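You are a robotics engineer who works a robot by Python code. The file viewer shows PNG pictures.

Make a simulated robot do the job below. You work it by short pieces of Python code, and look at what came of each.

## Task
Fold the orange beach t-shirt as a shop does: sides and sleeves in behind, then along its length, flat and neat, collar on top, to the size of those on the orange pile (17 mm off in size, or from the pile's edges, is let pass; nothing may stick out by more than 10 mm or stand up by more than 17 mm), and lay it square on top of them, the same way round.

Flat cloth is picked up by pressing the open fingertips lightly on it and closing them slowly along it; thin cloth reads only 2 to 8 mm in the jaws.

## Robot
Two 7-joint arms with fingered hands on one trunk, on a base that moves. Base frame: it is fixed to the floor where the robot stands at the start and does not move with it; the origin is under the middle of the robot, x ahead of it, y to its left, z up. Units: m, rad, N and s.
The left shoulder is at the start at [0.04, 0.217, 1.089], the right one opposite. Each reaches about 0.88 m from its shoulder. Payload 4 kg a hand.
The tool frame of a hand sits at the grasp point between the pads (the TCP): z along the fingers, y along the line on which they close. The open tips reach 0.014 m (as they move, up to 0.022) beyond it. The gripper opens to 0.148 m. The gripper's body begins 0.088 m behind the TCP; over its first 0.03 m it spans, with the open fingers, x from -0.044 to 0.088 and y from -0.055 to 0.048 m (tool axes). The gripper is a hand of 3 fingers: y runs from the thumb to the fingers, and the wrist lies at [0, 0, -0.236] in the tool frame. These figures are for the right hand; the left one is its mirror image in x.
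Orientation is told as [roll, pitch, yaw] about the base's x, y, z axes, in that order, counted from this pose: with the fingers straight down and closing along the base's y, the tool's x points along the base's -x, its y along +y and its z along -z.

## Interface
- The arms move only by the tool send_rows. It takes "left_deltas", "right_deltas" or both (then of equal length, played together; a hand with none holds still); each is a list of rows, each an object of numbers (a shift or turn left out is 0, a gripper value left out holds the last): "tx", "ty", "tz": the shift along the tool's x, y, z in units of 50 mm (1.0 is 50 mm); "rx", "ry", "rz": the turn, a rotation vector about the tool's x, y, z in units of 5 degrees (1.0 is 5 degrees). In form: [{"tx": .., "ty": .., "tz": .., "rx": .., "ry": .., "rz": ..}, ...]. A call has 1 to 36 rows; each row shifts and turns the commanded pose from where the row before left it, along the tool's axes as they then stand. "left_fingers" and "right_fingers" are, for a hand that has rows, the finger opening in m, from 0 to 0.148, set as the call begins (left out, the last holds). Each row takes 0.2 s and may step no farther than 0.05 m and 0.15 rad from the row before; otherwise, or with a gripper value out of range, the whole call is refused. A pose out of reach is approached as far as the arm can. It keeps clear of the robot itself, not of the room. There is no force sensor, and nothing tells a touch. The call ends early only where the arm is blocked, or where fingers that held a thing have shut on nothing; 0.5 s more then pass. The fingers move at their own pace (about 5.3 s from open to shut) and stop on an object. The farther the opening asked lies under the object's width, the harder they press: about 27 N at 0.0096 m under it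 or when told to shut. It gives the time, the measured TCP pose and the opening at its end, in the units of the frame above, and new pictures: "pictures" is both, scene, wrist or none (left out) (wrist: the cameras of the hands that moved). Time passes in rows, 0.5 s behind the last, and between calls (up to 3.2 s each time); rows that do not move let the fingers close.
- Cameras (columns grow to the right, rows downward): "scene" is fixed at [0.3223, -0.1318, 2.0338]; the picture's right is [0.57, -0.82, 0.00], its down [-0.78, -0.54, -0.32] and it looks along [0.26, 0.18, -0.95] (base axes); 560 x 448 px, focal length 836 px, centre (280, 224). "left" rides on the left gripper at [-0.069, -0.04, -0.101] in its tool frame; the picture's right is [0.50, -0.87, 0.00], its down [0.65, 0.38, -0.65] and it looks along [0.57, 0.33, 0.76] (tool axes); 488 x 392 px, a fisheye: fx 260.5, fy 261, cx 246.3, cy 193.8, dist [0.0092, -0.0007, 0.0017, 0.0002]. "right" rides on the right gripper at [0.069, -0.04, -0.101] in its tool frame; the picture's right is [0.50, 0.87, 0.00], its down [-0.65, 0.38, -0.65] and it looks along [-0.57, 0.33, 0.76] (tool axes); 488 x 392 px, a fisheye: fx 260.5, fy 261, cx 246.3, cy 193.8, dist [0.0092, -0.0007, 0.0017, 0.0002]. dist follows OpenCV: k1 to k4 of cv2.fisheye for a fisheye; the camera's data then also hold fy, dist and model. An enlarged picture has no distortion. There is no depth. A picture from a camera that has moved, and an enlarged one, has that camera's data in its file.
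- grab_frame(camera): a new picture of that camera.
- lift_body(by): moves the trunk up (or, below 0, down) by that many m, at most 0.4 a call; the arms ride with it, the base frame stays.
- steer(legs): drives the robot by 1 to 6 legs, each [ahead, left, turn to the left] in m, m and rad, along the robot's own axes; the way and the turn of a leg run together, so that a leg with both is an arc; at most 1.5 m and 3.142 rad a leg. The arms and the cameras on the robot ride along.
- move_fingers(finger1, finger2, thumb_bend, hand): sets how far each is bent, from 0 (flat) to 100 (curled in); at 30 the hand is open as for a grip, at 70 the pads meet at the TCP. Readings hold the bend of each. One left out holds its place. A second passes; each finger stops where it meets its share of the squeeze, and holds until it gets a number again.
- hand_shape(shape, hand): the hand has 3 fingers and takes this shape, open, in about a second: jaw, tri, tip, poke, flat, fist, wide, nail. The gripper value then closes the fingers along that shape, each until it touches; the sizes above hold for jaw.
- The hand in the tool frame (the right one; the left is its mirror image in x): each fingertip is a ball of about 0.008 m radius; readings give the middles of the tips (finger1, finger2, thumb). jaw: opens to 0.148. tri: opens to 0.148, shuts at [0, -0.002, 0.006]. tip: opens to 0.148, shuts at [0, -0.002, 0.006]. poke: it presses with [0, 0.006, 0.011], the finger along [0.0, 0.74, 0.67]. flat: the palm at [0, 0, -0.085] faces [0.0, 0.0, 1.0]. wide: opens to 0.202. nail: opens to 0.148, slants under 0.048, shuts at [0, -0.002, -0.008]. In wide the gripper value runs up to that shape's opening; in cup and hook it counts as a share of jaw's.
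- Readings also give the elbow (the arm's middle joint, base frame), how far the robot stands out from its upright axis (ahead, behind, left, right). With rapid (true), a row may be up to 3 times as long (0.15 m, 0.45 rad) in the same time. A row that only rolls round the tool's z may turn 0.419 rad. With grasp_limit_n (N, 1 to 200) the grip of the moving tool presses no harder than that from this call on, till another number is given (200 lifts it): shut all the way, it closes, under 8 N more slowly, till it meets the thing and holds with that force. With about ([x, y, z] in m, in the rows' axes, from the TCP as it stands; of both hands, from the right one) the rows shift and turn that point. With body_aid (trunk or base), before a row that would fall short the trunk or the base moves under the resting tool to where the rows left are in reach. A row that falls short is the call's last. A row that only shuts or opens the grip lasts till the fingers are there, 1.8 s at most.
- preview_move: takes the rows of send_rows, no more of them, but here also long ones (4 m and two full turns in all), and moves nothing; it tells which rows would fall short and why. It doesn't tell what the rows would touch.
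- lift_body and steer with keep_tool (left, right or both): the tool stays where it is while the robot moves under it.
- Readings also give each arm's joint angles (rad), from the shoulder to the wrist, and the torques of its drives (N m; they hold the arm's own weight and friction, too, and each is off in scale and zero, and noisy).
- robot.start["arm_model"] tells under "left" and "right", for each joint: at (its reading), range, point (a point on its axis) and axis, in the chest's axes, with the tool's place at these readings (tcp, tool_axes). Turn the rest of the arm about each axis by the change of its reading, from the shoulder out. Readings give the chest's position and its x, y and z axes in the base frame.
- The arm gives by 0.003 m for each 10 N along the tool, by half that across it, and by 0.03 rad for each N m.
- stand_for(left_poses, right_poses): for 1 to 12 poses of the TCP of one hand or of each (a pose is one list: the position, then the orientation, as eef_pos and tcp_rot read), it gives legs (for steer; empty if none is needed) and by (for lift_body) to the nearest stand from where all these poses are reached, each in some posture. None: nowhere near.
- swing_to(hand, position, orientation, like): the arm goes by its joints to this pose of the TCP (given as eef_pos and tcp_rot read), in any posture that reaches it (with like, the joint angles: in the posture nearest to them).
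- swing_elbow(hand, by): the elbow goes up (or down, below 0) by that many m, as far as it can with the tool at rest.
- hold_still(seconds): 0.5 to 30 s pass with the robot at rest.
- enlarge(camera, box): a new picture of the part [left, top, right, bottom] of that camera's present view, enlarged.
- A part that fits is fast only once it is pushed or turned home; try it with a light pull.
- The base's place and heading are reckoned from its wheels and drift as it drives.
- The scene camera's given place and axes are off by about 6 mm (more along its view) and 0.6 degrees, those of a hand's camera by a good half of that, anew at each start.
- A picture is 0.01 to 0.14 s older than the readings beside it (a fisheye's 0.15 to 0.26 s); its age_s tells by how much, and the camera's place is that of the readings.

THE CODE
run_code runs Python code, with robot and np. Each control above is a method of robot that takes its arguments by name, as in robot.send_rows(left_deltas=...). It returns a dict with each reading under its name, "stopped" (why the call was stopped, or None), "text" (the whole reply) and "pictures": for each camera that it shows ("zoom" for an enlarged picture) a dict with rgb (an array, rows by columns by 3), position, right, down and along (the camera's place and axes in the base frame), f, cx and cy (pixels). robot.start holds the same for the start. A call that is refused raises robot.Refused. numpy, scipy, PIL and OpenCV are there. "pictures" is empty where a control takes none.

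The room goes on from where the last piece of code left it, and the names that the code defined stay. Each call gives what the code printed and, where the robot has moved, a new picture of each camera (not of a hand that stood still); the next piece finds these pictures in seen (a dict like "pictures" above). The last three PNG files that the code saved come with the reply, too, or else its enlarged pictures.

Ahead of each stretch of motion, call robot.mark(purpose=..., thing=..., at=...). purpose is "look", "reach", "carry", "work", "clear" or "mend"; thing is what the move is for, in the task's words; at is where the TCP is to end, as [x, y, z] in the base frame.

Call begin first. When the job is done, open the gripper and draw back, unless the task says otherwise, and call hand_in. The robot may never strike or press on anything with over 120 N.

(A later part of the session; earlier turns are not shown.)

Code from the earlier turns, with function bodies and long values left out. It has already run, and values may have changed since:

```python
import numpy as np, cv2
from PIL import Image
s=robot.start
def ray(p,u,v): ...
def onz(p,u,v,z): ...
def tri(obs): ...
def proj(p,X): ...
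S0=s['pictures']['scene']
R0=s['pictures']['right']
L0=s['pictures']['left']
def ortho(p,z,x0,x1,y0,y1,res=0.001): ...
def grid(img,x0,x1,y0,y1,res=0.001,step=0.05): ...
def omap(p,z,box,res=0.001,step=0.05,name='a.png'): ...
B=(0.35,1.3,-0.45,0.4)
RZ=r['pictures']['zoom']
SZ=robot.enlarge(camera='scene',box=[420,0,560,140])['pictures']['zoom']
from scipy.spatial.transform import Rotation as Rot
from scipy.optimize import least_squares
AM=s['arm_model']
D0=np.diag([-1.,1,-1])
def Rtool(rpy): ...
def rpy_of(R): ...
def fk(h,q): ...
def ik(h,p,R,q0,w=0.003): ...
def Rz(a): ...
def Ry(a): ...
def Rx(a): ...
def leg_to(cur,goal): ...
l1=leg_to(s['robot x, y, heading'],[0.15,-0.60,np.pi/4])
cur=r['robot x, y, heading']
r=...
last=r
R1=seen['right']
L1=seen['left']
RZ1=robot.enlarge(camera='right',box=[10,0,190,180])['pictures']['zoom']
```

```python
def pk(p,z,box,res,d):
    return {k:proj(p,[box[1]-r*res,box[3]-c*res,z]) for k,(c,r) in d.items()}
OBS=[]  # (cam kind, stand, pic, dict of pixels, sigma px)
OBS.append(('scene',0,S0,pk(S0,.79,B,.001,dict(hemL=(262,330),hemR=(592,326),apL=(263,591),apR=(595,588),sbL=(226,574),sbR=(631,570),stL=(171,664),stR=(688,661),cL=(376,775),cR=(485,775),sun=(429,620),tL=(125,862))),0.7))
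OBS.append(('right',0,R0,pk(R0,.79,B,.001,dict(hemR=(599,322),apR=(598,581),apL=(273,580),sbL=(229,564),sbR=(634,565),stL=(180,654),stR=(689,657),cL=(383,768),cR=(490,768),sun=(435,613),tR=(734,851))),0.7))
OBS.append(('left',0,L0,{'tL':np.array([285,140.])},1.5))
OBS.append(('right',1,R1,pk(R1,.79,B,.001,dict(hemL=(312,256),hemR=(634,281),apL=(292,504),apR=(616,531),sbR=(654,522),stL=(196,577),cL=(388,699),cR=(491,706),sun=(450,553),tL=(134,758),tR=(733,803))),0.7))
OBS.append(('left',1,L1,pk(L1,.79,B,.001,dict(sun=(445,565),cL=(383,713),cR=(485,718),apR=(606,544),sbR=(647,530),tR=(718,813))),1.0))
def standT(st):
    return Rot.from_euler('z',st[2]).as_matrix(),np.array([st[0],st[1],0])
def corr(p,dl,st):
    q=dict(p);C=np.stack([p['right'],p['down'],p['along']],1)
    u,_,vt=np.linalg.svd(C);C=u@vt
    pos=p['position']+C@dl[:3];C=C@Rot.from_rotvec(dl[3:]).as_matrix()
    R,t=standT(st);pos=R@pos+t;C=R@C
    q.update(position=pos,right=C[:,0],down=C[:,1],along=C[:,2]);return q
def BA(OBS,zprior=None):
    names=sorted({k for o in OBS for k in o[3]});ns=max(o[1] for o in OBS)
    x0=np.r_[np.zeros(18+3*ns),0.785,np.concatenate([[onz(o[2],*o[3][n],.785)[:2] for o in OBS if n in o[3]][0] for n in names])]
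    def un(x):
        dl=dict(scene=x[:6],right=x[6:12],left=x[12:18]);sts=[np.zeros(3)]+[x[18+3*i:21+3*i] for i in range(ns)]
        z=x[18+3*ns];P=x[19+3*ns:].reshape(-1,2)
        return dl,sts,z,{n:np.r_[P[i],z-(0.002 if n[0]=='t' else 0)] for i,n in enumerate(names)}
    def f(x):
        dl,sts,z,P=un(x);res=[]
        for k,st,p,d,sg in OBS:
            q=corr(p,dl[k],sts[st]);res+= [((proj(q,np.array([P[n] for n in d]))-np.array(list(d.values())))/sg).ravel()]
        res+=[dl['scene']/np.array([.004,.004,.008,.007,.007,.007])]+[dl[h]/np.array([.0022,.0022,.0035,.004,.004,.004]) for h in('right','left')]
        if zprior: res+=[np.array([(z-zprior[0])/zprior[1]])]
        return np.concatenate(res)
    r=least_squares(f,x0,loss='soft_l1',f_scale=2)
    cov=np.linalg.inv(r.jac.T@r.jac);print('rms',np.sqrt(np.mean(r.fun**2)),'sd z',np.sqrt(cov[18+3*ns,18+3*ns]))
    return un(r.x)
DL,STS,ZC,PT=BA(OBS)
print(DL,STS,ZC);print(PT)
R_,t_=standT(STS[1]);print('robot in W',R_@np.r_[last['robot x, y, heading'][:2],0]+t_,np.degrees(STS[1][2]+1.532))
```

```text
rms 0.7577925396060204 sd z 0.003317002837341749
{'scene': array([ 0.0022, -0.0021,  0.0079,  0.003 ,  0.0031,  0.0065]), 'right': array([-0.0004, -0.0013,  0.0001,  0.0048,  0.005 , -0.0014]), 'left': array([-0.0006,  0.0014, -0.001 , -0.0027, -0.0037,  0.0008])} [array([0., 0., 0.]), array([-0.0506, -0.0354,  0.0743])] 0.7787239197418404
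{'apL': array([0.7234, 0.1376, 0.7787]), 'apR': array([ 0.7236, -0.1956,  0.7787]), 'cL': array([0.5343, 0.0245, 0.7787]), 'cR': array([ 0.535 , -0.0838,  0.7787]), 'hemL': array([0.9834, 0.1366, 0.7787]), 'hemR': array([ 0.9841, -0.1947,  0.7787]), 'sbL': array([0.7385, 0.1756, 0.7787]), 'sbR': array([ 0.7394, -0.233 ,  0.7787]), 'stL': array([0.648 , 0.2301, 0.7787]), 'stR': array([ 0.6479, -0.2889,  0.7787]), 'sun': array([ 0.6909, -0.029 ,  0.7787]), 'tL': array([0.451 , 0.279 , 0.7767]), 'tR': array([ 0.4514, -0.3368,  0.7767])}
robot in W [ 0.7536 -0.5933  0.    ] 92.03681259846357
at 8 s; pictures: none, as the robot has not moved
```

```python
ST=STS[1].copy();ISt=1
def W(p,cam,st=None):
    return corr(p,DL[cam],np.zeros(3) if cam=='scene' else (ST if st is None else st))
# note: zoom pictures have own axes; apply the correction in the parent's axes
def Wz(z,parent,cam,st=None):
    q=W(parent,cam,st);C0=np.stack([parent[k] for k in('right','down','along')],1);C1=np.stack([q[k] for k in('right','down','along')],1)
    M=C1@np.linalg.inv(C0);o=dict(z);o['position']=q['position']
    for k in('right','down','along'):o[k]=M@z[k]
    return o
bx=(1.0,1.3,-0.25,0.1)
a=pk(SZ,.843,bx,.0005,dict(sun=(269,324),nf=(146,505)));b=pk(RZ,.843,bx,.0005,dict(sun=(288,317),neck=(470,332),tip=(577,441),nf=(165,490)));c=pk(RZ1,.843,bx,.0005,dict(neck=(569,235),tip=(669,332),nf=(250,377)))
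wS=Wz(SZ,S0,'scene');wR=Wz(RZ,R0,'right',np.zeros(3));wR1=Wz(RZ1,R1,'right')
print(tri([(wS,*a['sun']),(wR,*b['sun'])]))
for k in('neck','tip'):print(k,tri([(wR,*b[k]),(wR1,*c[k])]))
print(tri([(wS,*a['nf']),(wR,*b['nf']),(wR1,*c['nf'])]))
omap(wR1,0.835,bx,0.0005,0.02,'a.png');omap(wS,0.835,bx,0.0005,0.02,'b.png')
BB=(0.40,1.3,-0.38,0.32)
omap(W(S0,'scene'),0.779,BB,name='c.png');
```

```text
(array([ 1.1513, -0.0377,  0.8326]), [0.0001, 0.0001])
neck (array([ 1.1471, -0.1295,  0.8315]), [0.0002, 0.0002])
tip (array([ 1.1027, -0.1834,  0.8272]), [0.0001, 0.0001])
(array([1.0599, 0.0241, 0.8348]), [0.0006, 0.001, 0.001])
at 8 s; pictures: a.png, b.png, c.png
```

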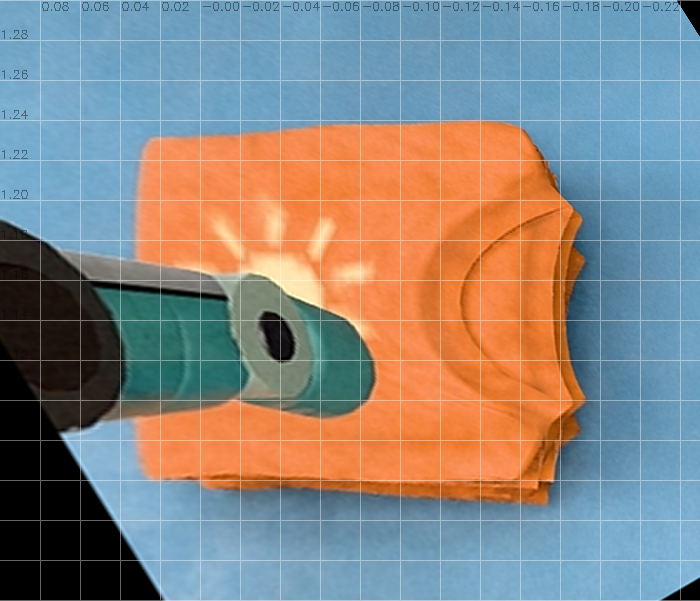

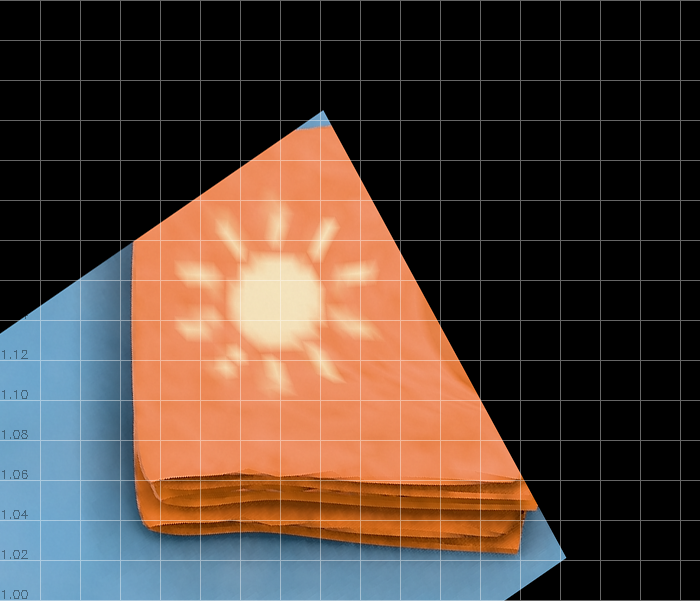

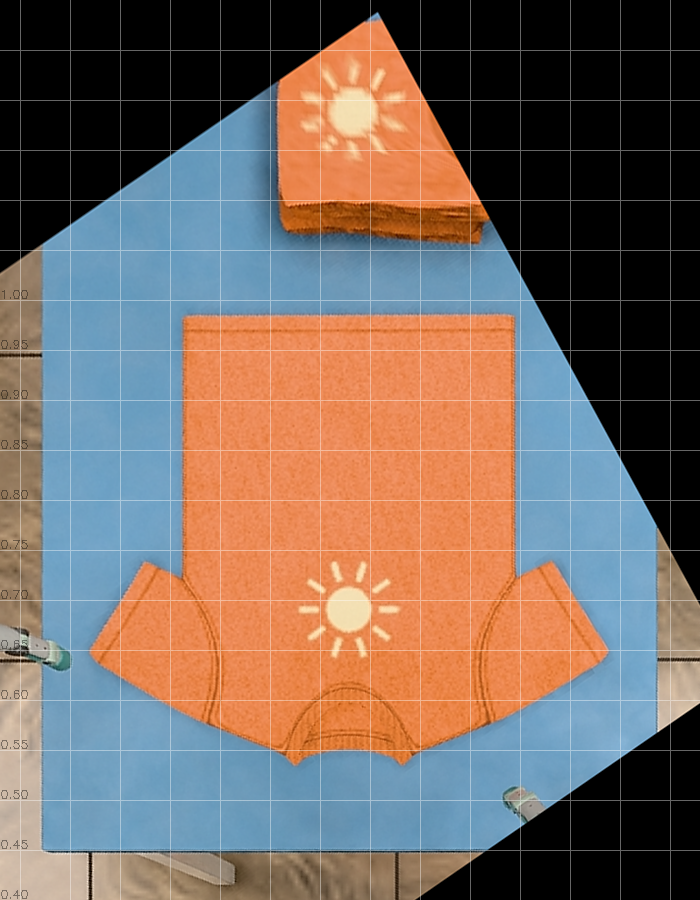

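```python
from scipy.spatial.transform import Slerp
from scipy.interpolate import PchipInterpolator
H=('left','right')
def o2w(p,R):
    A,t=standT(ST);return A@np.array(p)+t,A@R
def w2o(p,R):
    A,t=standT(ST);return A.T@(np.array(p)-t),A.T@R
def measO(h,r=None):
    r=r or last;return np.array(r[h+'_eef_pos']),Rtool(r[h+'_tcp_rot'])
def meas(h,r=None): return o2w(*measO(h,r))
CMD={h:measO(h) for h in H}
def cmdW(h): return o2w(*CMD[h])
def mkrows(h,poses):
    p0,R0_=CMD[h];rows=[]
    for p,R in poses:
        p,R=w2o(p,R);d=R0_.T@(p-p0)/0.05;a=Rot.from_matrix(R0_.T@R).as_rotvec(degrees=True)/5
        rows.append(dict(zip(('tx','ty','tz','rx','ry','rz'),map(float,np.r_[d,a]))));p0,R0_=p,R
    return rows,(p0,R0_)
def tipsW(h,r=None):
    r=r or last;p,R=meas(h,r);return np.array(r[h+'_fingertips'])@R.T+p
def report(r):
    print('t',r['time'],'stopped',r['stopped'],'chest z',r['chest position'][2])
    for h in H:
        p,R=meas(h,r);pc,Rc=cmdW(h)
        print(h,p,'err',((p-pc)*1000).round(1),'rpy',np.degrees(rpy_of(R)).round(1),'rerr',np.degrees(Rot.from_matrix(R@Rc.T).as_rotvec()).round(1),'w',r[h+'_gripper_width'],'bend',r[h+'_bend'])
        print('   tips',tipsW(h,r).round(4).tolist(),'tq',r[h+'_joint torques'])
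def play(left=None,right=None,lf=None,rf=None,preview=False,quiet=False,**kw):
    global last
    a={};ends={}
    for h,ps,f in(('left',left,lf),('right',right,rf)):
        if ps is not None:
            a[h+'_deltas'],ends[h]=mkrows(h,ps)
            if f is not None and not preview:a[h+'_fingers']=f
    if preview: print(robot.preview_move(**a)['text']);return
    r=robot.send_rows(**a,**kw);last=r;CMD.update(ends)
    if r['stopped']: print(r['text'])
    if not quiet: report(r)
    return r
def path(h,wps,n,ts=None,ease=True,start=None):
    p0,R0_=start or cmdW(h);P=np.array([p0]+[w[0] for w in wps],float);Rs=Rot.from_matrix([R0_]+[w[1] for w in wps])
    if ts is None:
        d=np.linalg.norm(np.diff(P,axis=0),axis=1)+0.1*(Rs[1:]*Rs[:-1].inv()).magnitude()+1e-6;ts=np.cumsum(d)/d.sum()
    T=np.r_[0,ts];T=T/T[-1];u=np.arange(1,n+1)/n
    if ease: u=0.5*u+0.5*(3*u*u-2*u**3)
    u=np.clip(u,0,1)
    return list(zip(PchipInterpolator(T,P)(u),Slerp(T,Rs)(u).as_matrix()))
def hold(h,n): return [cmdW(h)]*n
def ori(yaw,tilt=0): return Rx(tilt)@Rz(yaw)@D0   # tilt>0: fingers point toward +y
YF=-0.121
pl=path('left',[([0.5675,YF,0.835],ori(150))],20)
pr=path('right',[([0.975,-0.14,0.91],ori(180)),([0.9845,YF,0.835],ori(210))],20,ts=[0.7,1])
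play(pl,pr,preview=True)
robot.mark(purpose='reach',thing='orange beach t-shirt',at=list(w2o([0.9845,YF,0.80],np.eye(3))[0]))
r=play(pl,pr,0.054,0.054)
print(r['left_fingertips'],r['right_fingertips'])
```

```text
every row is in reach
left fingertips at the last pose, as now bent (base frame): [[0.528, -0.127, 0.83], [0.646, -0.207, 0.83], [0.656, -0.065, 0.83]]
right fingertips at the last pose, as now bent (base frame): [[1.108, -0.17, 0.831], [0.98, -0.231, 0.83], [0.99, -0.09, 0.83]]
t 13.3 stopped None chest z 1.0881
left [ 0.5676 -0.1225  0.8355] err [ 0.1 -1.5  0.5] rpy [  0.    0.  149.7] rerr [ 0.   0.  -0.3] w 0.0543 bend [56.0, 56.0, 55.0]
   tips [[0.5335, -0.1224, 0.8292], [0.5841, -0.1524, 0.8304], [0.5853, -0.0925, 0.8295]] tq [16.24, 2.17, 6.7, 1.92, -0.13, -0.11, 0.17]
right [ 0.9847 -0.1223  0.8365] err [ 0.2 -1.3  1.5] rpy [   0.3    0.  -150.2] rerr [-0.2 -0.1 -0.2] w 0.0548 bend [56.0, 56.0, 55.0]
   tips [[1.0193, -0.1231, 0.8305], [0.9668, -0.1519, 0.8306], [0.967, -0.0913, 0.8305]] tq [19.2, 0.03, 5.02, -0.38, 0.36, -0.03, 0.2]
[[-0.0295, 0.0171, 0.0063], [0.0293, 0.0175, 0.0051], [0.0001, -0.0349, 0.006]] [[0.0296, 0.0179, 0.0061], [-0.0302, 0.0168, 0.006], [0.0001, -0.0357, 0.0058]]
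at 13 s; pictures: scene, right, left
```

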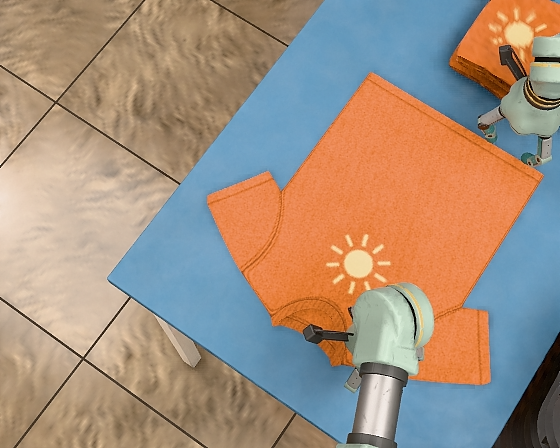

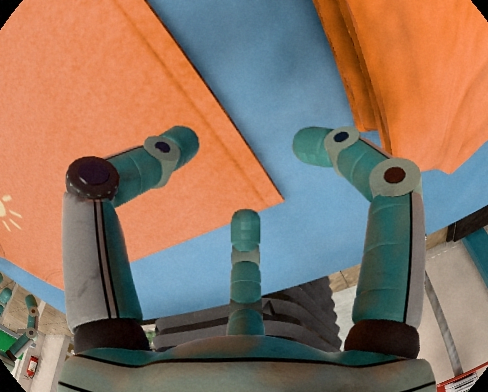

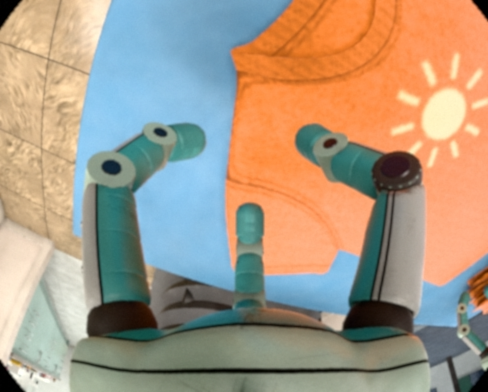

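```python
R2=seen['right'];L2=seen['left']
b1=(0.62,1.05,-0.32,-0.02);b2=(0.5,0.93,-0.32,0.04)
a=omap(W(R2,'right'),ZC,b1,0.0005,name='a.png');b=omap(W(L2,'left'),ZC,b2,0.0005,name='b.png')
for k in PT: print(k,proj(W(R2,'right'),PT[k]).round(1),proj(W(L2,'left'),PT[k]).round(1))
```

```text
apL [-82.1  91.9] [553.5  11. ]
apR [101.6 275.6] [339.4 251.1]
cL [-45.5 216.5] [328.2 -91.8]
cR [  0.8 257.8] [231.4  54. ]
hemL [  35.2 -143.6] [579.3 153.4]
hemR [288.3 202.1] [436.9 286.1]
sbL [-94.4  61. ] [571.7  -0.1]
sbR [129.  287.4] [326.7 271.4]
stL [-116.5   83.5] [ 552.4 -114.6]
stR [121.4 311.9] [236.1 275.2]
sun [ -5.4 203. ] [443.5 116.8]
tL [-125.3  137.8] [ 386.3 -314.9]
tR [ 89.2 327.9] [ 71.3 237.3]
at 13 s; pictures: a.png, b.png
```

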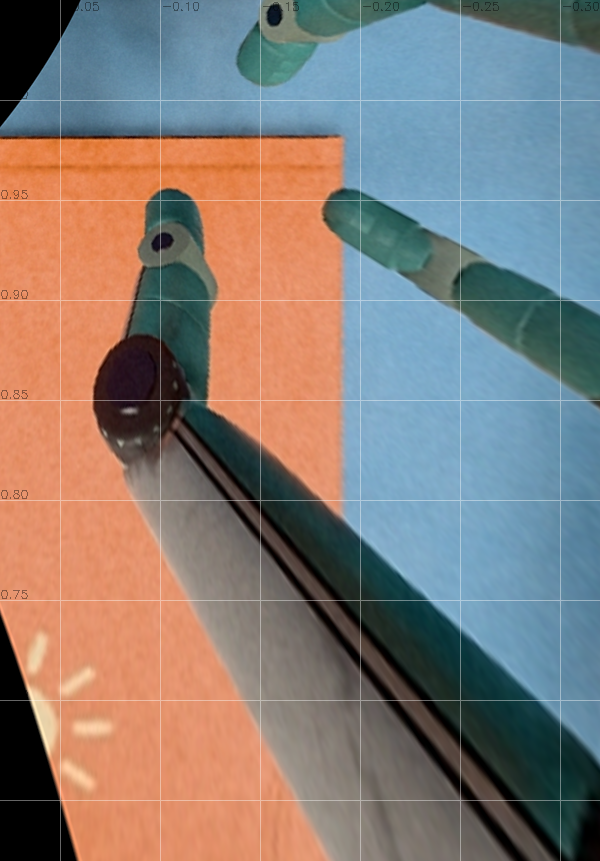

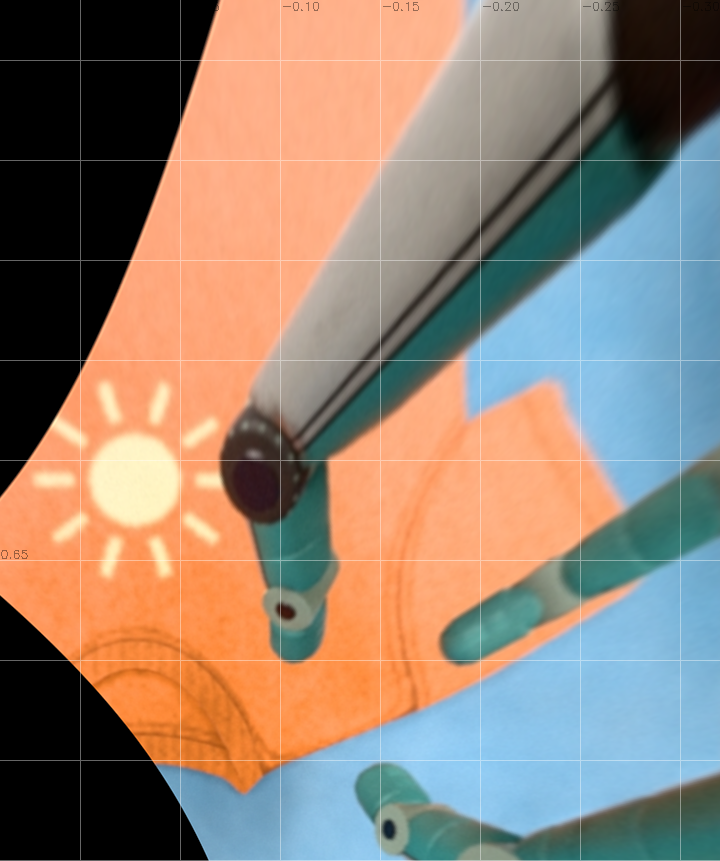

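```python
OBS.append(('right',1,R2,pk(W(R2,'right'),ZC,b1,.0005,dict(hemR=(343,137))),0.7))
OBS.append(('left',1,L2,pk(W(L2,'left'),ZC,b2,.0005,dict(sun=(135,479.5),cR=(245,795),apR=(467,421),sbR=(560,378))),0.8))
DL,STS,ZC,PT=BA(OBS);ST=STS[1].copy();print(DL,ST,ZC);print(PT)
report(last)
```

```text
rms 0.870260763194906 sd z 0.002332192030778841
{'scene': array([ 0.0019, -0.002 ,  0.0101,  0.0036,  0.0019,  0.0051]), 'right': array([ 0.0008,  0.0002,  0.0013,  0.006 ,  0.0064, -0.0023]), 'left': array([-0.0003,  0.0018,  0.0014, -0.003 , -0.0036, -0.0026])} [-0.0489 -0.0332  0.0747] 0.7786476696262261
{'apL': array([0.7229, 0.1396, 0.7786]), 'apR': array([ 0.723 , -0.1927,  0.7786]), 'cL': array([0.5343, 0.0263, 0.7786]), 'cR': array([ 0.5352, -0.0816,  0.7786]), 'hemL': array([0.9825, 0.1391, 0.7786]), 'hemR': array([ 0.9837, -0.1913,  0.7786]), 'sbL': array([0.7379, 0.1776, 0.7786]), 'sbR': array([ 0.7389, -0.2313,  0.7786]), 'stL': array([0.6474, 0.2319, 0.7786]), 'stR': array([ 0.6481, -0.2864,  0.7786]), 'sun': array([ 0.6908, -0.0267,  0.7786]), 'tL': array([0.4505, 0.2802, 0.7766]), 'tR': array([ 0.4522, -0.3347,  0.7766])}
t 13.3 stopped None chest z 1.0881
left [ 0.5694 -0.1201  0.8355] err [ 0.1 -1.5  0.5] rpy [  0.    0.  149.8] rerr [ 0.   0.  -0.3] w 0.0543 bend [56.0, 56.0, 55.0]
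   tips [[0.5353, -0.12, 0.8292], [0.5859, -0.15, 0.8304], [0.5871, -0.09, 0.8295]] tq [16.24, 2.17, 6.7, 1.92, -0.13, -0.11, 0.17]
right [ 0.9865 -0.1196  0.8365] err [ 0.2 -1.3  1.5] rpy [   0.3    0.  -150.2] rerr [-0.2 -0.1 -0.2] w 0.0548 bend [56.0, 56.0, 55.0]
   tips [[1.0211, -0.1205, 0.8305], [0.9686, -0.1493, 0.8306], [0.9688, -0.0886, 0.8305]] tq [19.2, 0.03, 5.02, -0.38, 0.36, -0.03, 0.2]
at 13 s; pictures: none, as the robot has not moved
```

```python
def both(dl,n,dr=None,ease=True,**kw):
    dr=dl if dr is None else dr
    return play(path('left',[(cmdW('left')[0]+dl,cmdW('left')[1])],n,ease=ease),path('right',[(cmdW('right')[0]+dr,cmdW('right')[1])],n,ease=ease),**kw)
r=both(np.array([-0.001,0,-0.039]),5,np.array([-0.001,0,-0.039]))
r=both(np.array([0,0,-0.003]),1)
r=both(np.array([0,0,-0.002]),1)
```

```text
t 14.9 stopped None chest z 1.0881
left [ 0.5685 -0.1202  0.797 ] err [ 0.3 -1.7  1. ] rpy [  0.1   0.  149.8] rerr [-0.1  0.1 -0.3] w 0.0543 bend [56.0, 56.0, 55.0]
   tips [[0.5344, -0.1202, 0.7907], [0.585, -0.1501, 0.7919], [0.5862, -0.0902, 0.7909]] tq [16.02, 2.65, 6.37, 2.13, -0.18, -0.37, 0.16]
right [ 0.9853 -0.1194  0.7976] err [ 0.1 -1.1  1.6] rpy [   0.3    0.1 -150.2] rerr [-0.2 -0.2 -0.2] w 0.0548 bend [56.0, 56.0, 55.0]
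   tips [[1.0199, -0.1203, 0.7916], [0.9675, -0.149, 0.7916], [0.9677, -0.0884, 0.7916]] tq [18.05, 0.51, 4.99, 0.4, 0.32, -0.1, 0.22]
t 15.6 stopped None chest z 1.0882
left [ 0.5685 -0.1202  0.796 ] err [ 0.3 -1.7  3. ] rpy [ -0.1   0.1 149.8] rerr [ 0.  -0.2 -0.3] w 0.0548 bend [56.0, 56.0, 55.0]
   tips [[0.5345, -0.1202, 0.7896], [0.585, -0.1501, 0.7909], [0.5862, -0.0901, 0.7901]] tq [13.77, 2.6, 5.91, 1.36, -0.18, -0.45, 0.2]
right [ 0.9853 -0.1197  0.7964] err [-0.  -1.4  3.4] rpy [   0.1    0.  -150.2] rerr [-0.1 -0.1 -0.3] w 0.0548 bend [56.0, 56.0, 55.0]
   tips [[1.0198, -0.1206, 0.7903], [0.9674, -0.1493, 0.7904], [0.9676, -0.0887, 0.7905]] tq [16.64, 0.82, 4.18, -0.11, 0.51, 0.04, 0.19]
t 16.5 stopped None chest z 1.0882
left [ 0.5686 -0.1203  0.7959] err [ 0.4 -1.8  4.9] rpy [ -0.2   0.2 149.8] rerr [ 0.1 -0.2 -0.2] w 0.054 bend [56.0, 56.0, 55.0]
   tips [[0.5346, -0.1203, 0.7895], [0.5852, -0.1502, 0.7908], [0.5863, -0.0902, 0.79]] tq [12.69, 1.5, 4.44, 1.61, -0.21, -0.46, 0.13]
right [ 0.9849 -0.12    0.7963] err [-0.4 -1.6  5.3] rpy [   0.1   -0.1 -150.2] rerr [-0.2  0.  -0.3] w 0.0532 bend [56.0, 56.0, 56.0]
   tips [[1.0195, -0.1208, 0.7902], [0.9681, -0.1486, 0.7903], [0.9672, -0.0889, 0.7904]] tq [15.28, 0.33, 3.11, -0.31, 0.38, 0.04, 0.17]
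at 16 s; pictures: scene, right, left
```

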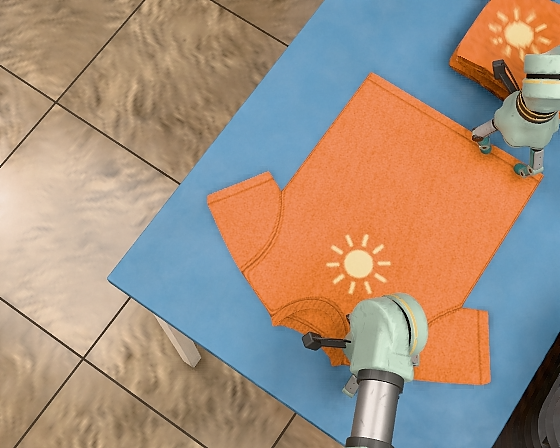

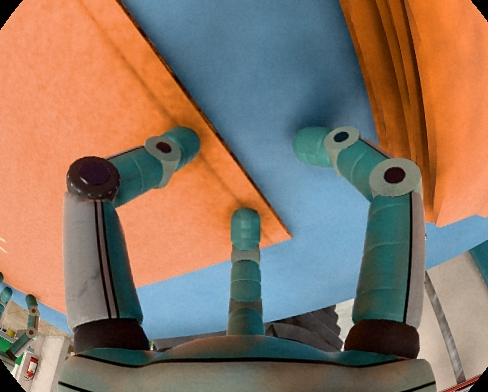

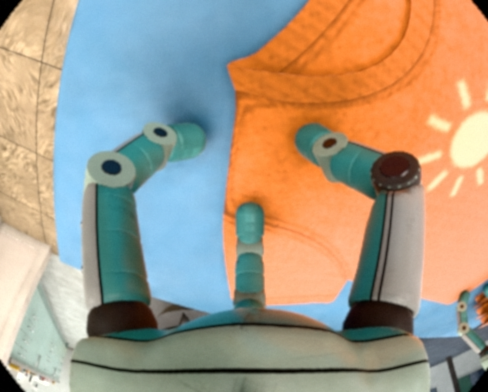

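```python
robot.mark(purpose='work',thing='orange beach t-shirt',at=list(w2o([0.973,-0.119,0.796],np.eye(3))[0]))
def lin(h,d,n,nh=0):
    p,R=cmdW(h);ps=path(h,[(p+np.array(d),R)],n,ease=False);return ps+[ps[-1]]*nh
r=play(lin('left',[0.011,0,0.001],9,4),lin('right',[-0.011,0,0.001],9,4),0.0,0.0)
def zoom(cam,box,name):
    z=robot.enlarge(camera=cam,box=box)['pictures']['zoom'];Image.fromarray(z['rgb']).save(name);return z
zoom('right',[170,90,330,250],'a.png');zoom('left',[170,90,330,250],'b.png');
```

```text
t 19.7 stopped None chest z 1.0882
left [ 0.5801 -0.1198  0.7958] err [ 0.8 -1.2  3.8] rpy [ -0.3   0.  149.7] rerr [ 0.2 -0.1 -0.3] w 0.003 bend [71.0, 70.0, 68.0]
   tips [[0.5759, -0.1253, 0.7901], [0.5846, -0.127, 0.791], [0.5847, -0.1114, 0.7911]] tq [13.57, 2.32, 5.29, 1.14, -0.07, 0.04, 0.21]
right [ 0.9735 -0.1194  0.7962] err [-0.8 -1.   4.2] rpy [   0.1    0.  -150.2] rerr [-0.1 -0.1 -0.3] w 0.0005 bend [70.0, 69.0, 70.0]
   tips [[0.9815, -0.12, 0.7902], [0.9688, -0.1302, 0.7902], [0.9702, -0.1129, 0.7905]] tq [15.6, 1.01, 3.16, 0.3, 0.41, 0.11, 0.25]
at 20 s; pictures: scene, right, left, a.png, b.png
```

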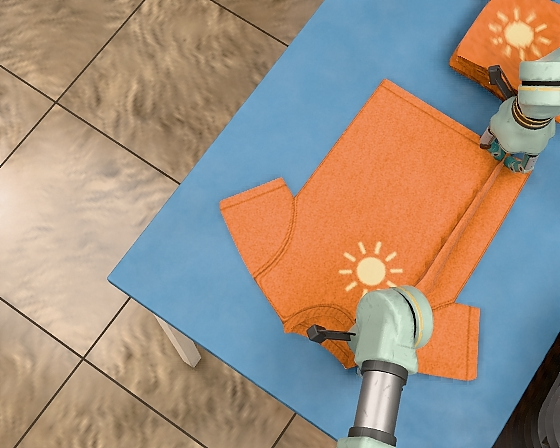

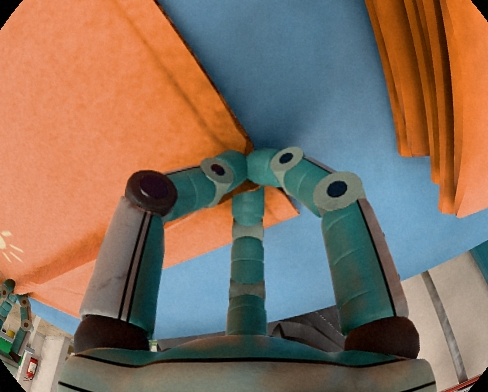

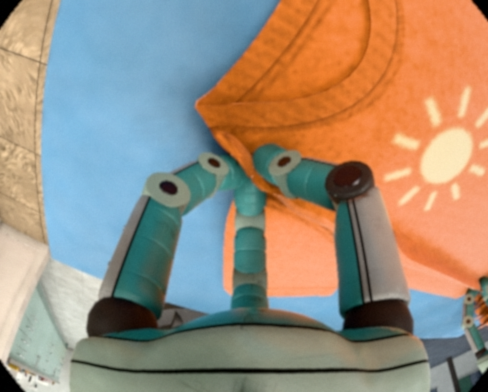

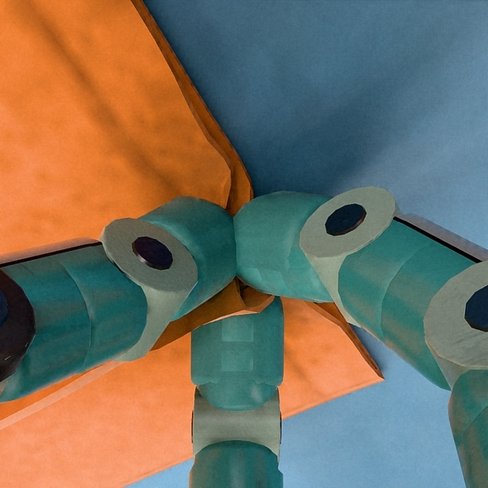

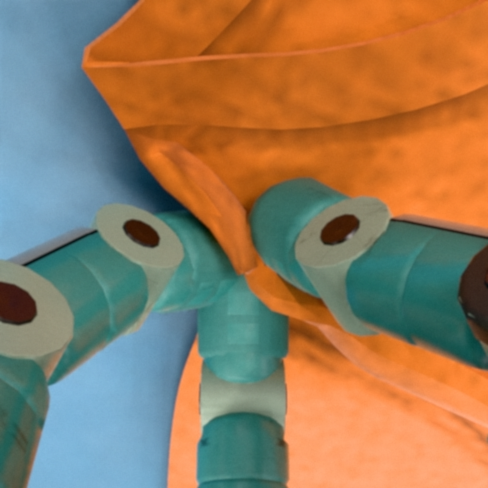

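```python
r=both(np.array([0,0.01,0.05]),6)
zoom('right',[170,90,330,250],'a.png');zoom('left',[170,90,330,250],'b.png');zoom('scene',[400,100,560,228],'c.png');
```

```text
t 25.0 stopped None chest z 1.0881
left [ 0.58   -0.1106  0.8433] err [ 0.8 -2.   1.3] rpy [  0.    0.  149.8] rerr [ 0.   0.  -0.3] w 0.003 bend [71.0, 70.0, 68.0]
   tips [[0.575, -0.1164, 0.8372], [0.5845, -0.1178, 0.8385], [0.5846, -0.1022, 0.8386]] tq [17.04, 1.63, 7.18, 0.32, -0.06, -0.16, 0.16]
right [ 0.9736 -0.1104  0.8434] err [-0.7 -2.   1.4] rpy [   0.3    0.  -150.2] rerr [-0.2 -0.1 -0.3] w 0.0003 bend [70.0, 69.0, 70.0]
   tips [[0.9816, -0.111, 0.8374], [0.969, -0.1211, 0.8374], [0.9704, -0.1039, 0.8377]] tq [19.92, -0.57, 4.89, -0.83, 0.31, 0.02, 0.2]
at 26 s; pictures: scene, right, left, a.png, b.png, c.png
```

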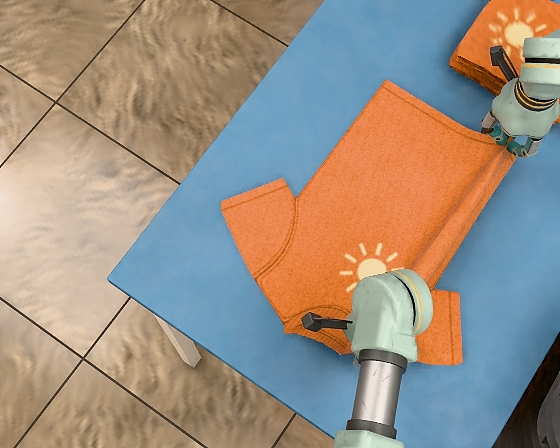

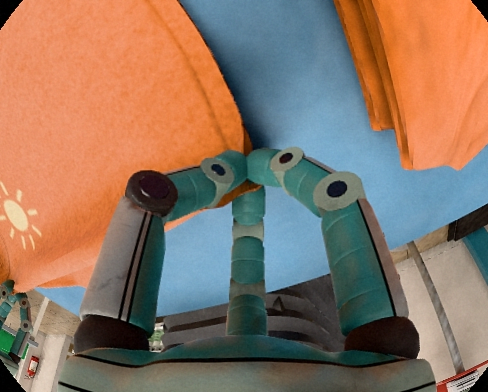

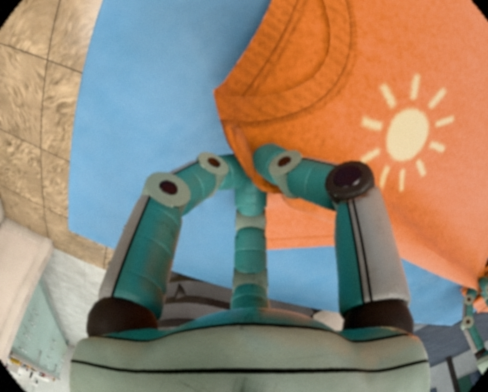

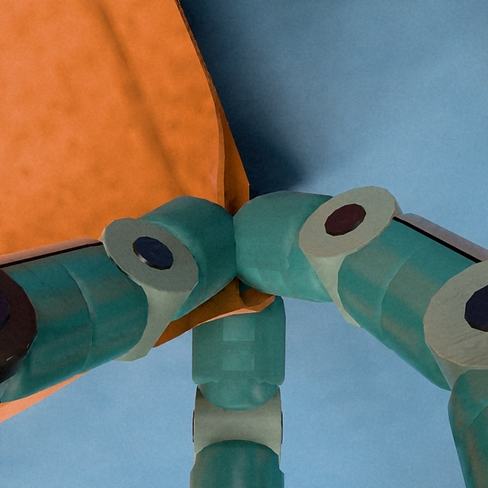

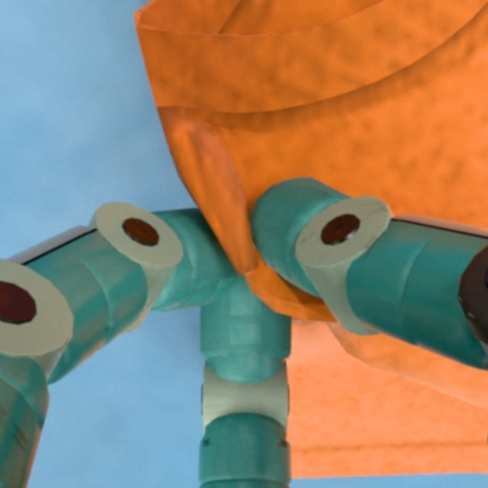

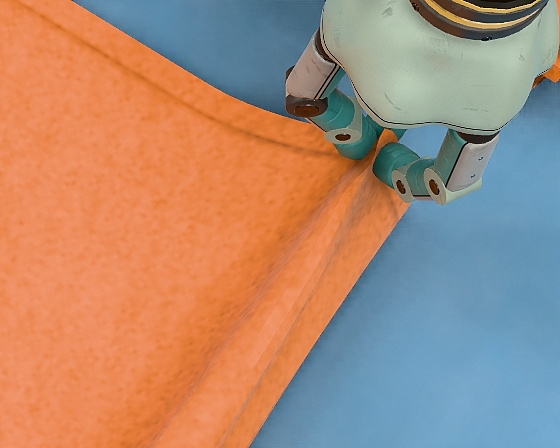

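```python
def rel(h,lst,n,**kw):
    p,R=cmdW(h)
    return path(h,[([p[0]+w[0],w[1],w[2]],Rx(w[3] if len(w)>3 else 0)@R) for w in lst],n,**kw)
wp=[(-0.005,-0.13,0.95),(-0.015,-0.20,1.08),(-0.02,-0.262,1.15)]
pl,pr=rel('left',wp,20),rel('right',wp,20)
play(pl,pr,preview=True)
```

```text
every row is in reach
left fingertips at the last pose, as now bent (base frame): [[0.583, -0.28, 1.145], [0.593, -0.283, 1.146], [0.595, -0.267, 1.146]]
right fingertips at the last pose, as now bent (base frame): [[0.99, -0.305, 1.145], [0.977, -0.315, 1.145], [0.979, -0.298, 1.145]]
at 26 s; pictures: scene
```

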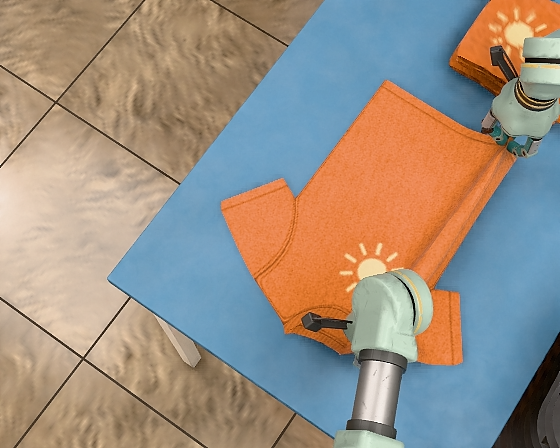

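```python
robot.mark(purpose='work',thing='orange beach t-shirt',at=list(w2o(*pr[-1])[0]))
r=play(pl,pr)
zoom('scene',[300,150,560,448],'a.png');
```

```text
t 30.2 stopped None chest z 1.0881
left [ 0.5585 -0.2641  1.1514] err [-0.8 -2.1  1.4] rpy [ -0.1   0.  149.8] rerr [ 0.1 -0.1 -0.3] w 0.003 bend [71.0, 70.0, 68.0]
   tips [[0.5534, -0.27, 1.1453], [0.5629, -0.2713, 1.1466], [0.563, -0.2557, 1.1467]] tq [11.75, -1.75, 4.53, -1.8, -0.11, -0.15, 0.12]
right [ 0.953  -0.2637  1.1518] err [-1.3 -1.7  1.8] rpy [   0.2    0.1 -150.2] rerr [-0.1 -0.2 -0.3] w 0.0 bend [70.0, 69.0, 70.0]
   tips [[0.961, -0.2644, 1.1458], [0.9484, -0.2745, 1.1458], [0.9498, -0.2572, 1.1461]] tq [13.64, -4.53, 2.95, -4.22, 0.38, 0.05, 0.16]
at 30 s; pictures: scene, right, left, a.png
```

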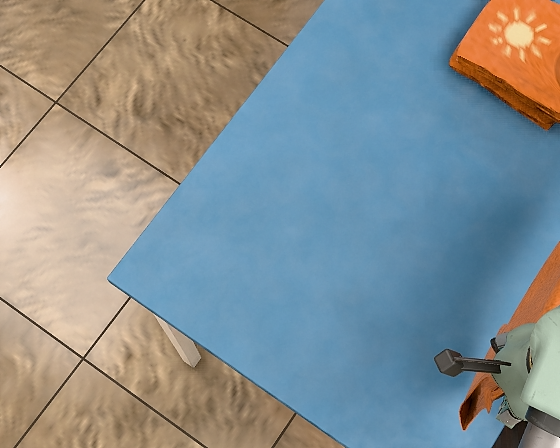

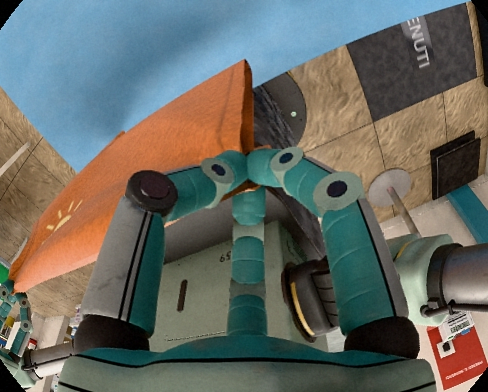

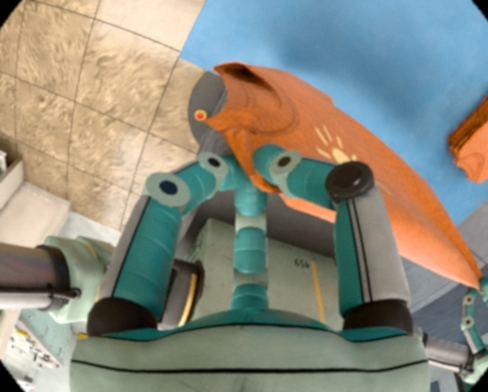

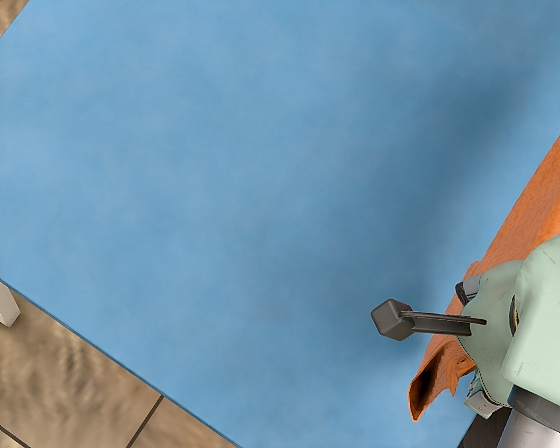

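```python
wp=[(0,-0.245,1.12),(0,-0.19,1.06),(0,-0.10,0.965)]
pl,pr=rel('left',wp,16),rel('right',wp,16)
robot.mark(purpose='work',thing='orange beach t-shirt',at=list(w2o([0.954,0.06,0.805],np.eye(3))[0]))
r=play(pl,pr)
zoom('scene',[280,170,560,448],'a.png');
```

```text
t 34.2 stopped None chest z 1.0881
left [ 0.5595 -0.1014  0.9653] err [ 0.2 -1.4  0.3] rpy [  0.    0.  149.8] rerr [ 0.   0.  -0.3] w 0.003 bend [71.0, 70.0, 68.0]
   tips [[0.5545, -0.1072, 0.9592], [0.564, -0.1086, 0.9605], [0.564, -0.093, 0.9606]] tq [16.12, 1.39, 6.28, 0.14, -0.26, -0.31, 0.16]
right [ 0.9538 -0.1014  0.9664] err [-0.5 -1.4  1.4] rpy [   0.3    0.  -150.2] rerr [-0.2 -0.1 -0.3] w 0.0 bend [70.0, 69.0, 70.0]
   tips [[0.9618, -0.1021, 0.9604], [0.9496, -0.1117, 0.9603], [0.9519, -0.0962, 0.9607]] tq [19.14, -1.16, 4.97, -1.45, 0.29, -0.06, 0.22]
at 34 s; pictures: scene, right, left, a.png
```

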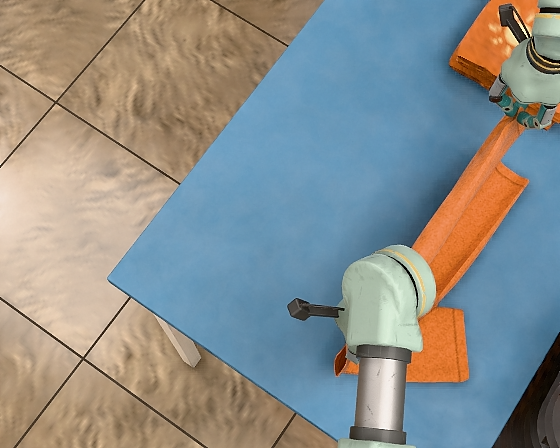

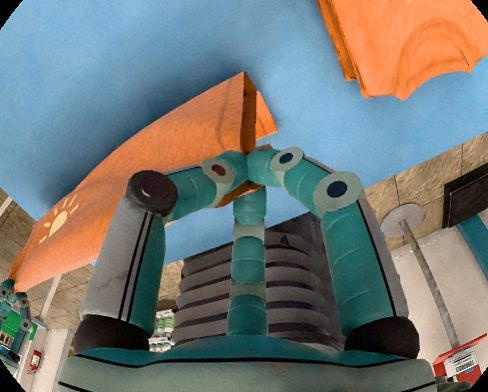

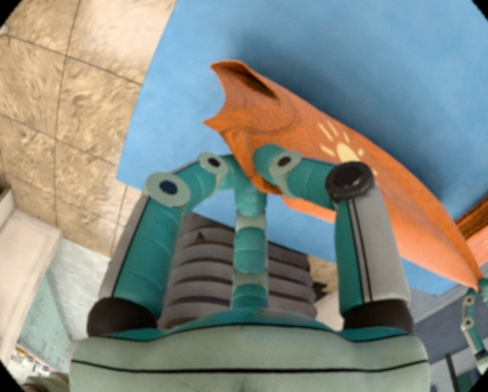

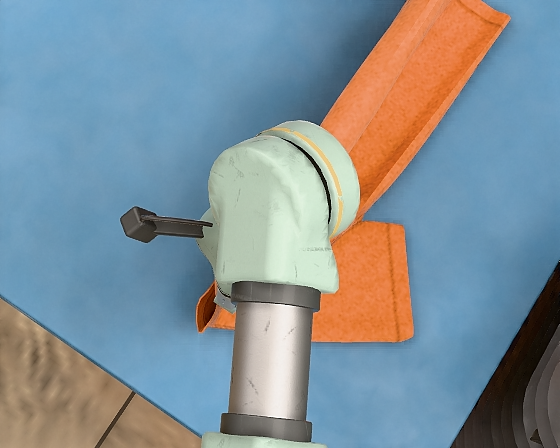

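```python
ZC=0.782
def smap(name='a.png',z=None,box=(0.42,1.08,-0.34,0.2),res=0.00075):
    zz=robot.enlarge(camera='scene',box=[200,40,560,448])['pictures']['zoom']
    full=robot.grab_frame(camera='scene')['pictures']['scene']
    return omap(W(full,'scene'),z or ZC,box,res,0.05,name)
smap()
zoom('scene',[440,130,560,250],'b.png');zoom('right',[200,50,310,160],'c.png')
wp=[(0,-0.02,0.885),(0,0.05,0.82),(0,0.075,0.806)]
pl,pr=rel('left',wp,16),rel('right',wp,16)
play(pl,pr,preview=True)
```

```text
every row is in reach
left fingertips at the last pose, as now bent (base frame): [[0.609, 0.056, 0.801], [0.618, 0.054, 0.802], [0.621, 0.069, 0.802]]
right fingertips at the last pose, as now bent (base frame): [[1.014, 0.032, 0.802], [1.005, 0.021, 0.801], [1.006, 0.037, 0.801]]
at 38 s; pictures: scene, a.png, b.png, c.png
```

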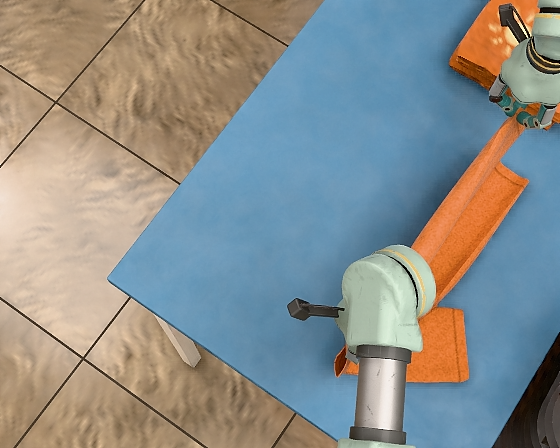

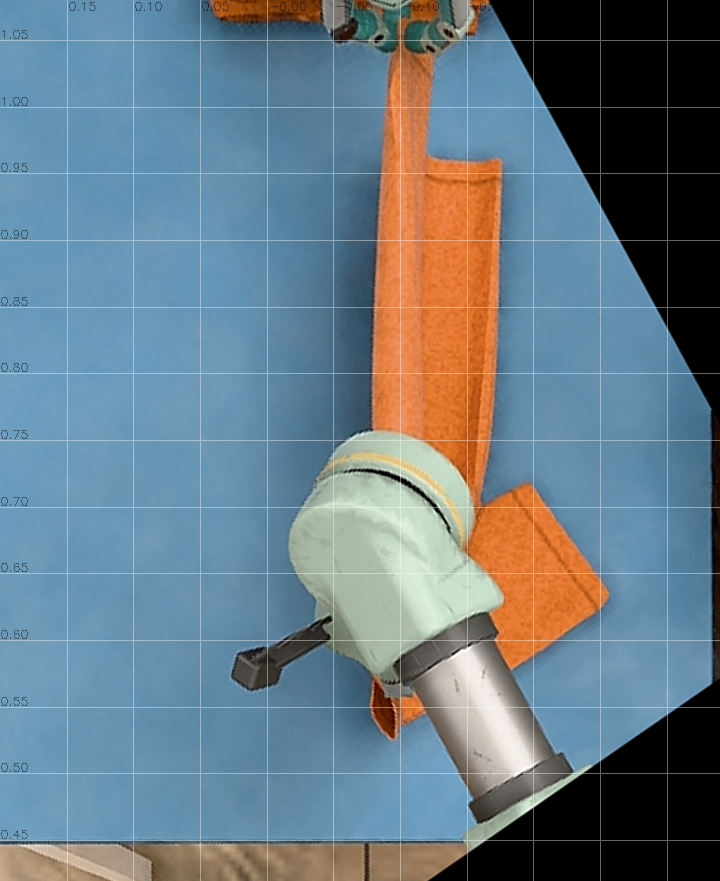

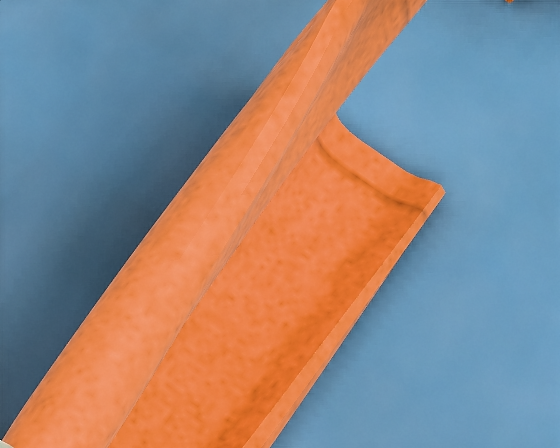

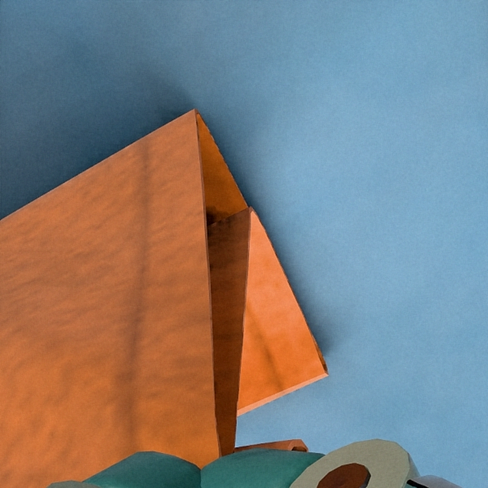

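```python
wp=[(0,-0.015,0.885),(0,0.055,0.822),(0,0.082,0.806)]
pl,pr=rel('left',wp,16),rel('right',wp,16)
play(pl,pr,preview=True)
r=play(pl,pr)
def smap(name='a.png',z=None,box=(0.42,1.08,-0.34,0.2),res=0.00075):
    full=robot.grab_frame(camera='scene')['pictures']['scene']
    return omap(W(full,'scene'),z or ZC,box,res,0.05,name)
smap();
```

```text
every row is in reach
left fingertips at the last pose, as now bent (base frame): [[0.61, 0.063, 0.801], [0.619, 0.061, 0.802], [0.621, 0.076, 0.802]]
right fingertips at the last pose, as now bent (base frame): [[1.014, 0.039, 0.802], [1.005, 0.028, 0.801], [1.006, 0.044, 0.801]]
t 42.2 stopped None chest z 1.0881
left [0.5602 0.0833 0.8067] err [0.9 1.3 0.7] rpy [  0.1   0.  149.8] rerr [-0.1  0.1 -0.3] w 0.003 bend [71.0, 70.0, 68.0]
   tips [[0.5552, 0.0774, 0.8006], [0.5647, 0.0761, 0.8019], [0.5647, 0.0917, 0.802]] tq [21.77, 1.83, 3.19, 0.08, -0.16, -0.28, 0.11]
right [0.9544 0.0817 0.8073] err [ 0.1 -0.3  1.3] rpy [   0.     0.3 -150.1] rerr [ 0.1 -0.2 -0.2] w 0.0 bend [71.0, 69.0, 70.0]
   tips [[0.9599, 0.0822, 0.8022], [0.9518, 0.0713, 0.802], [0.9525, 0.087, 0.8016]] tq [27.39, 0.75, 3.14, -0.76, 0.29, -0.04, 0.25]
at 42 s; pictures: scene, right, left, a.png
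```

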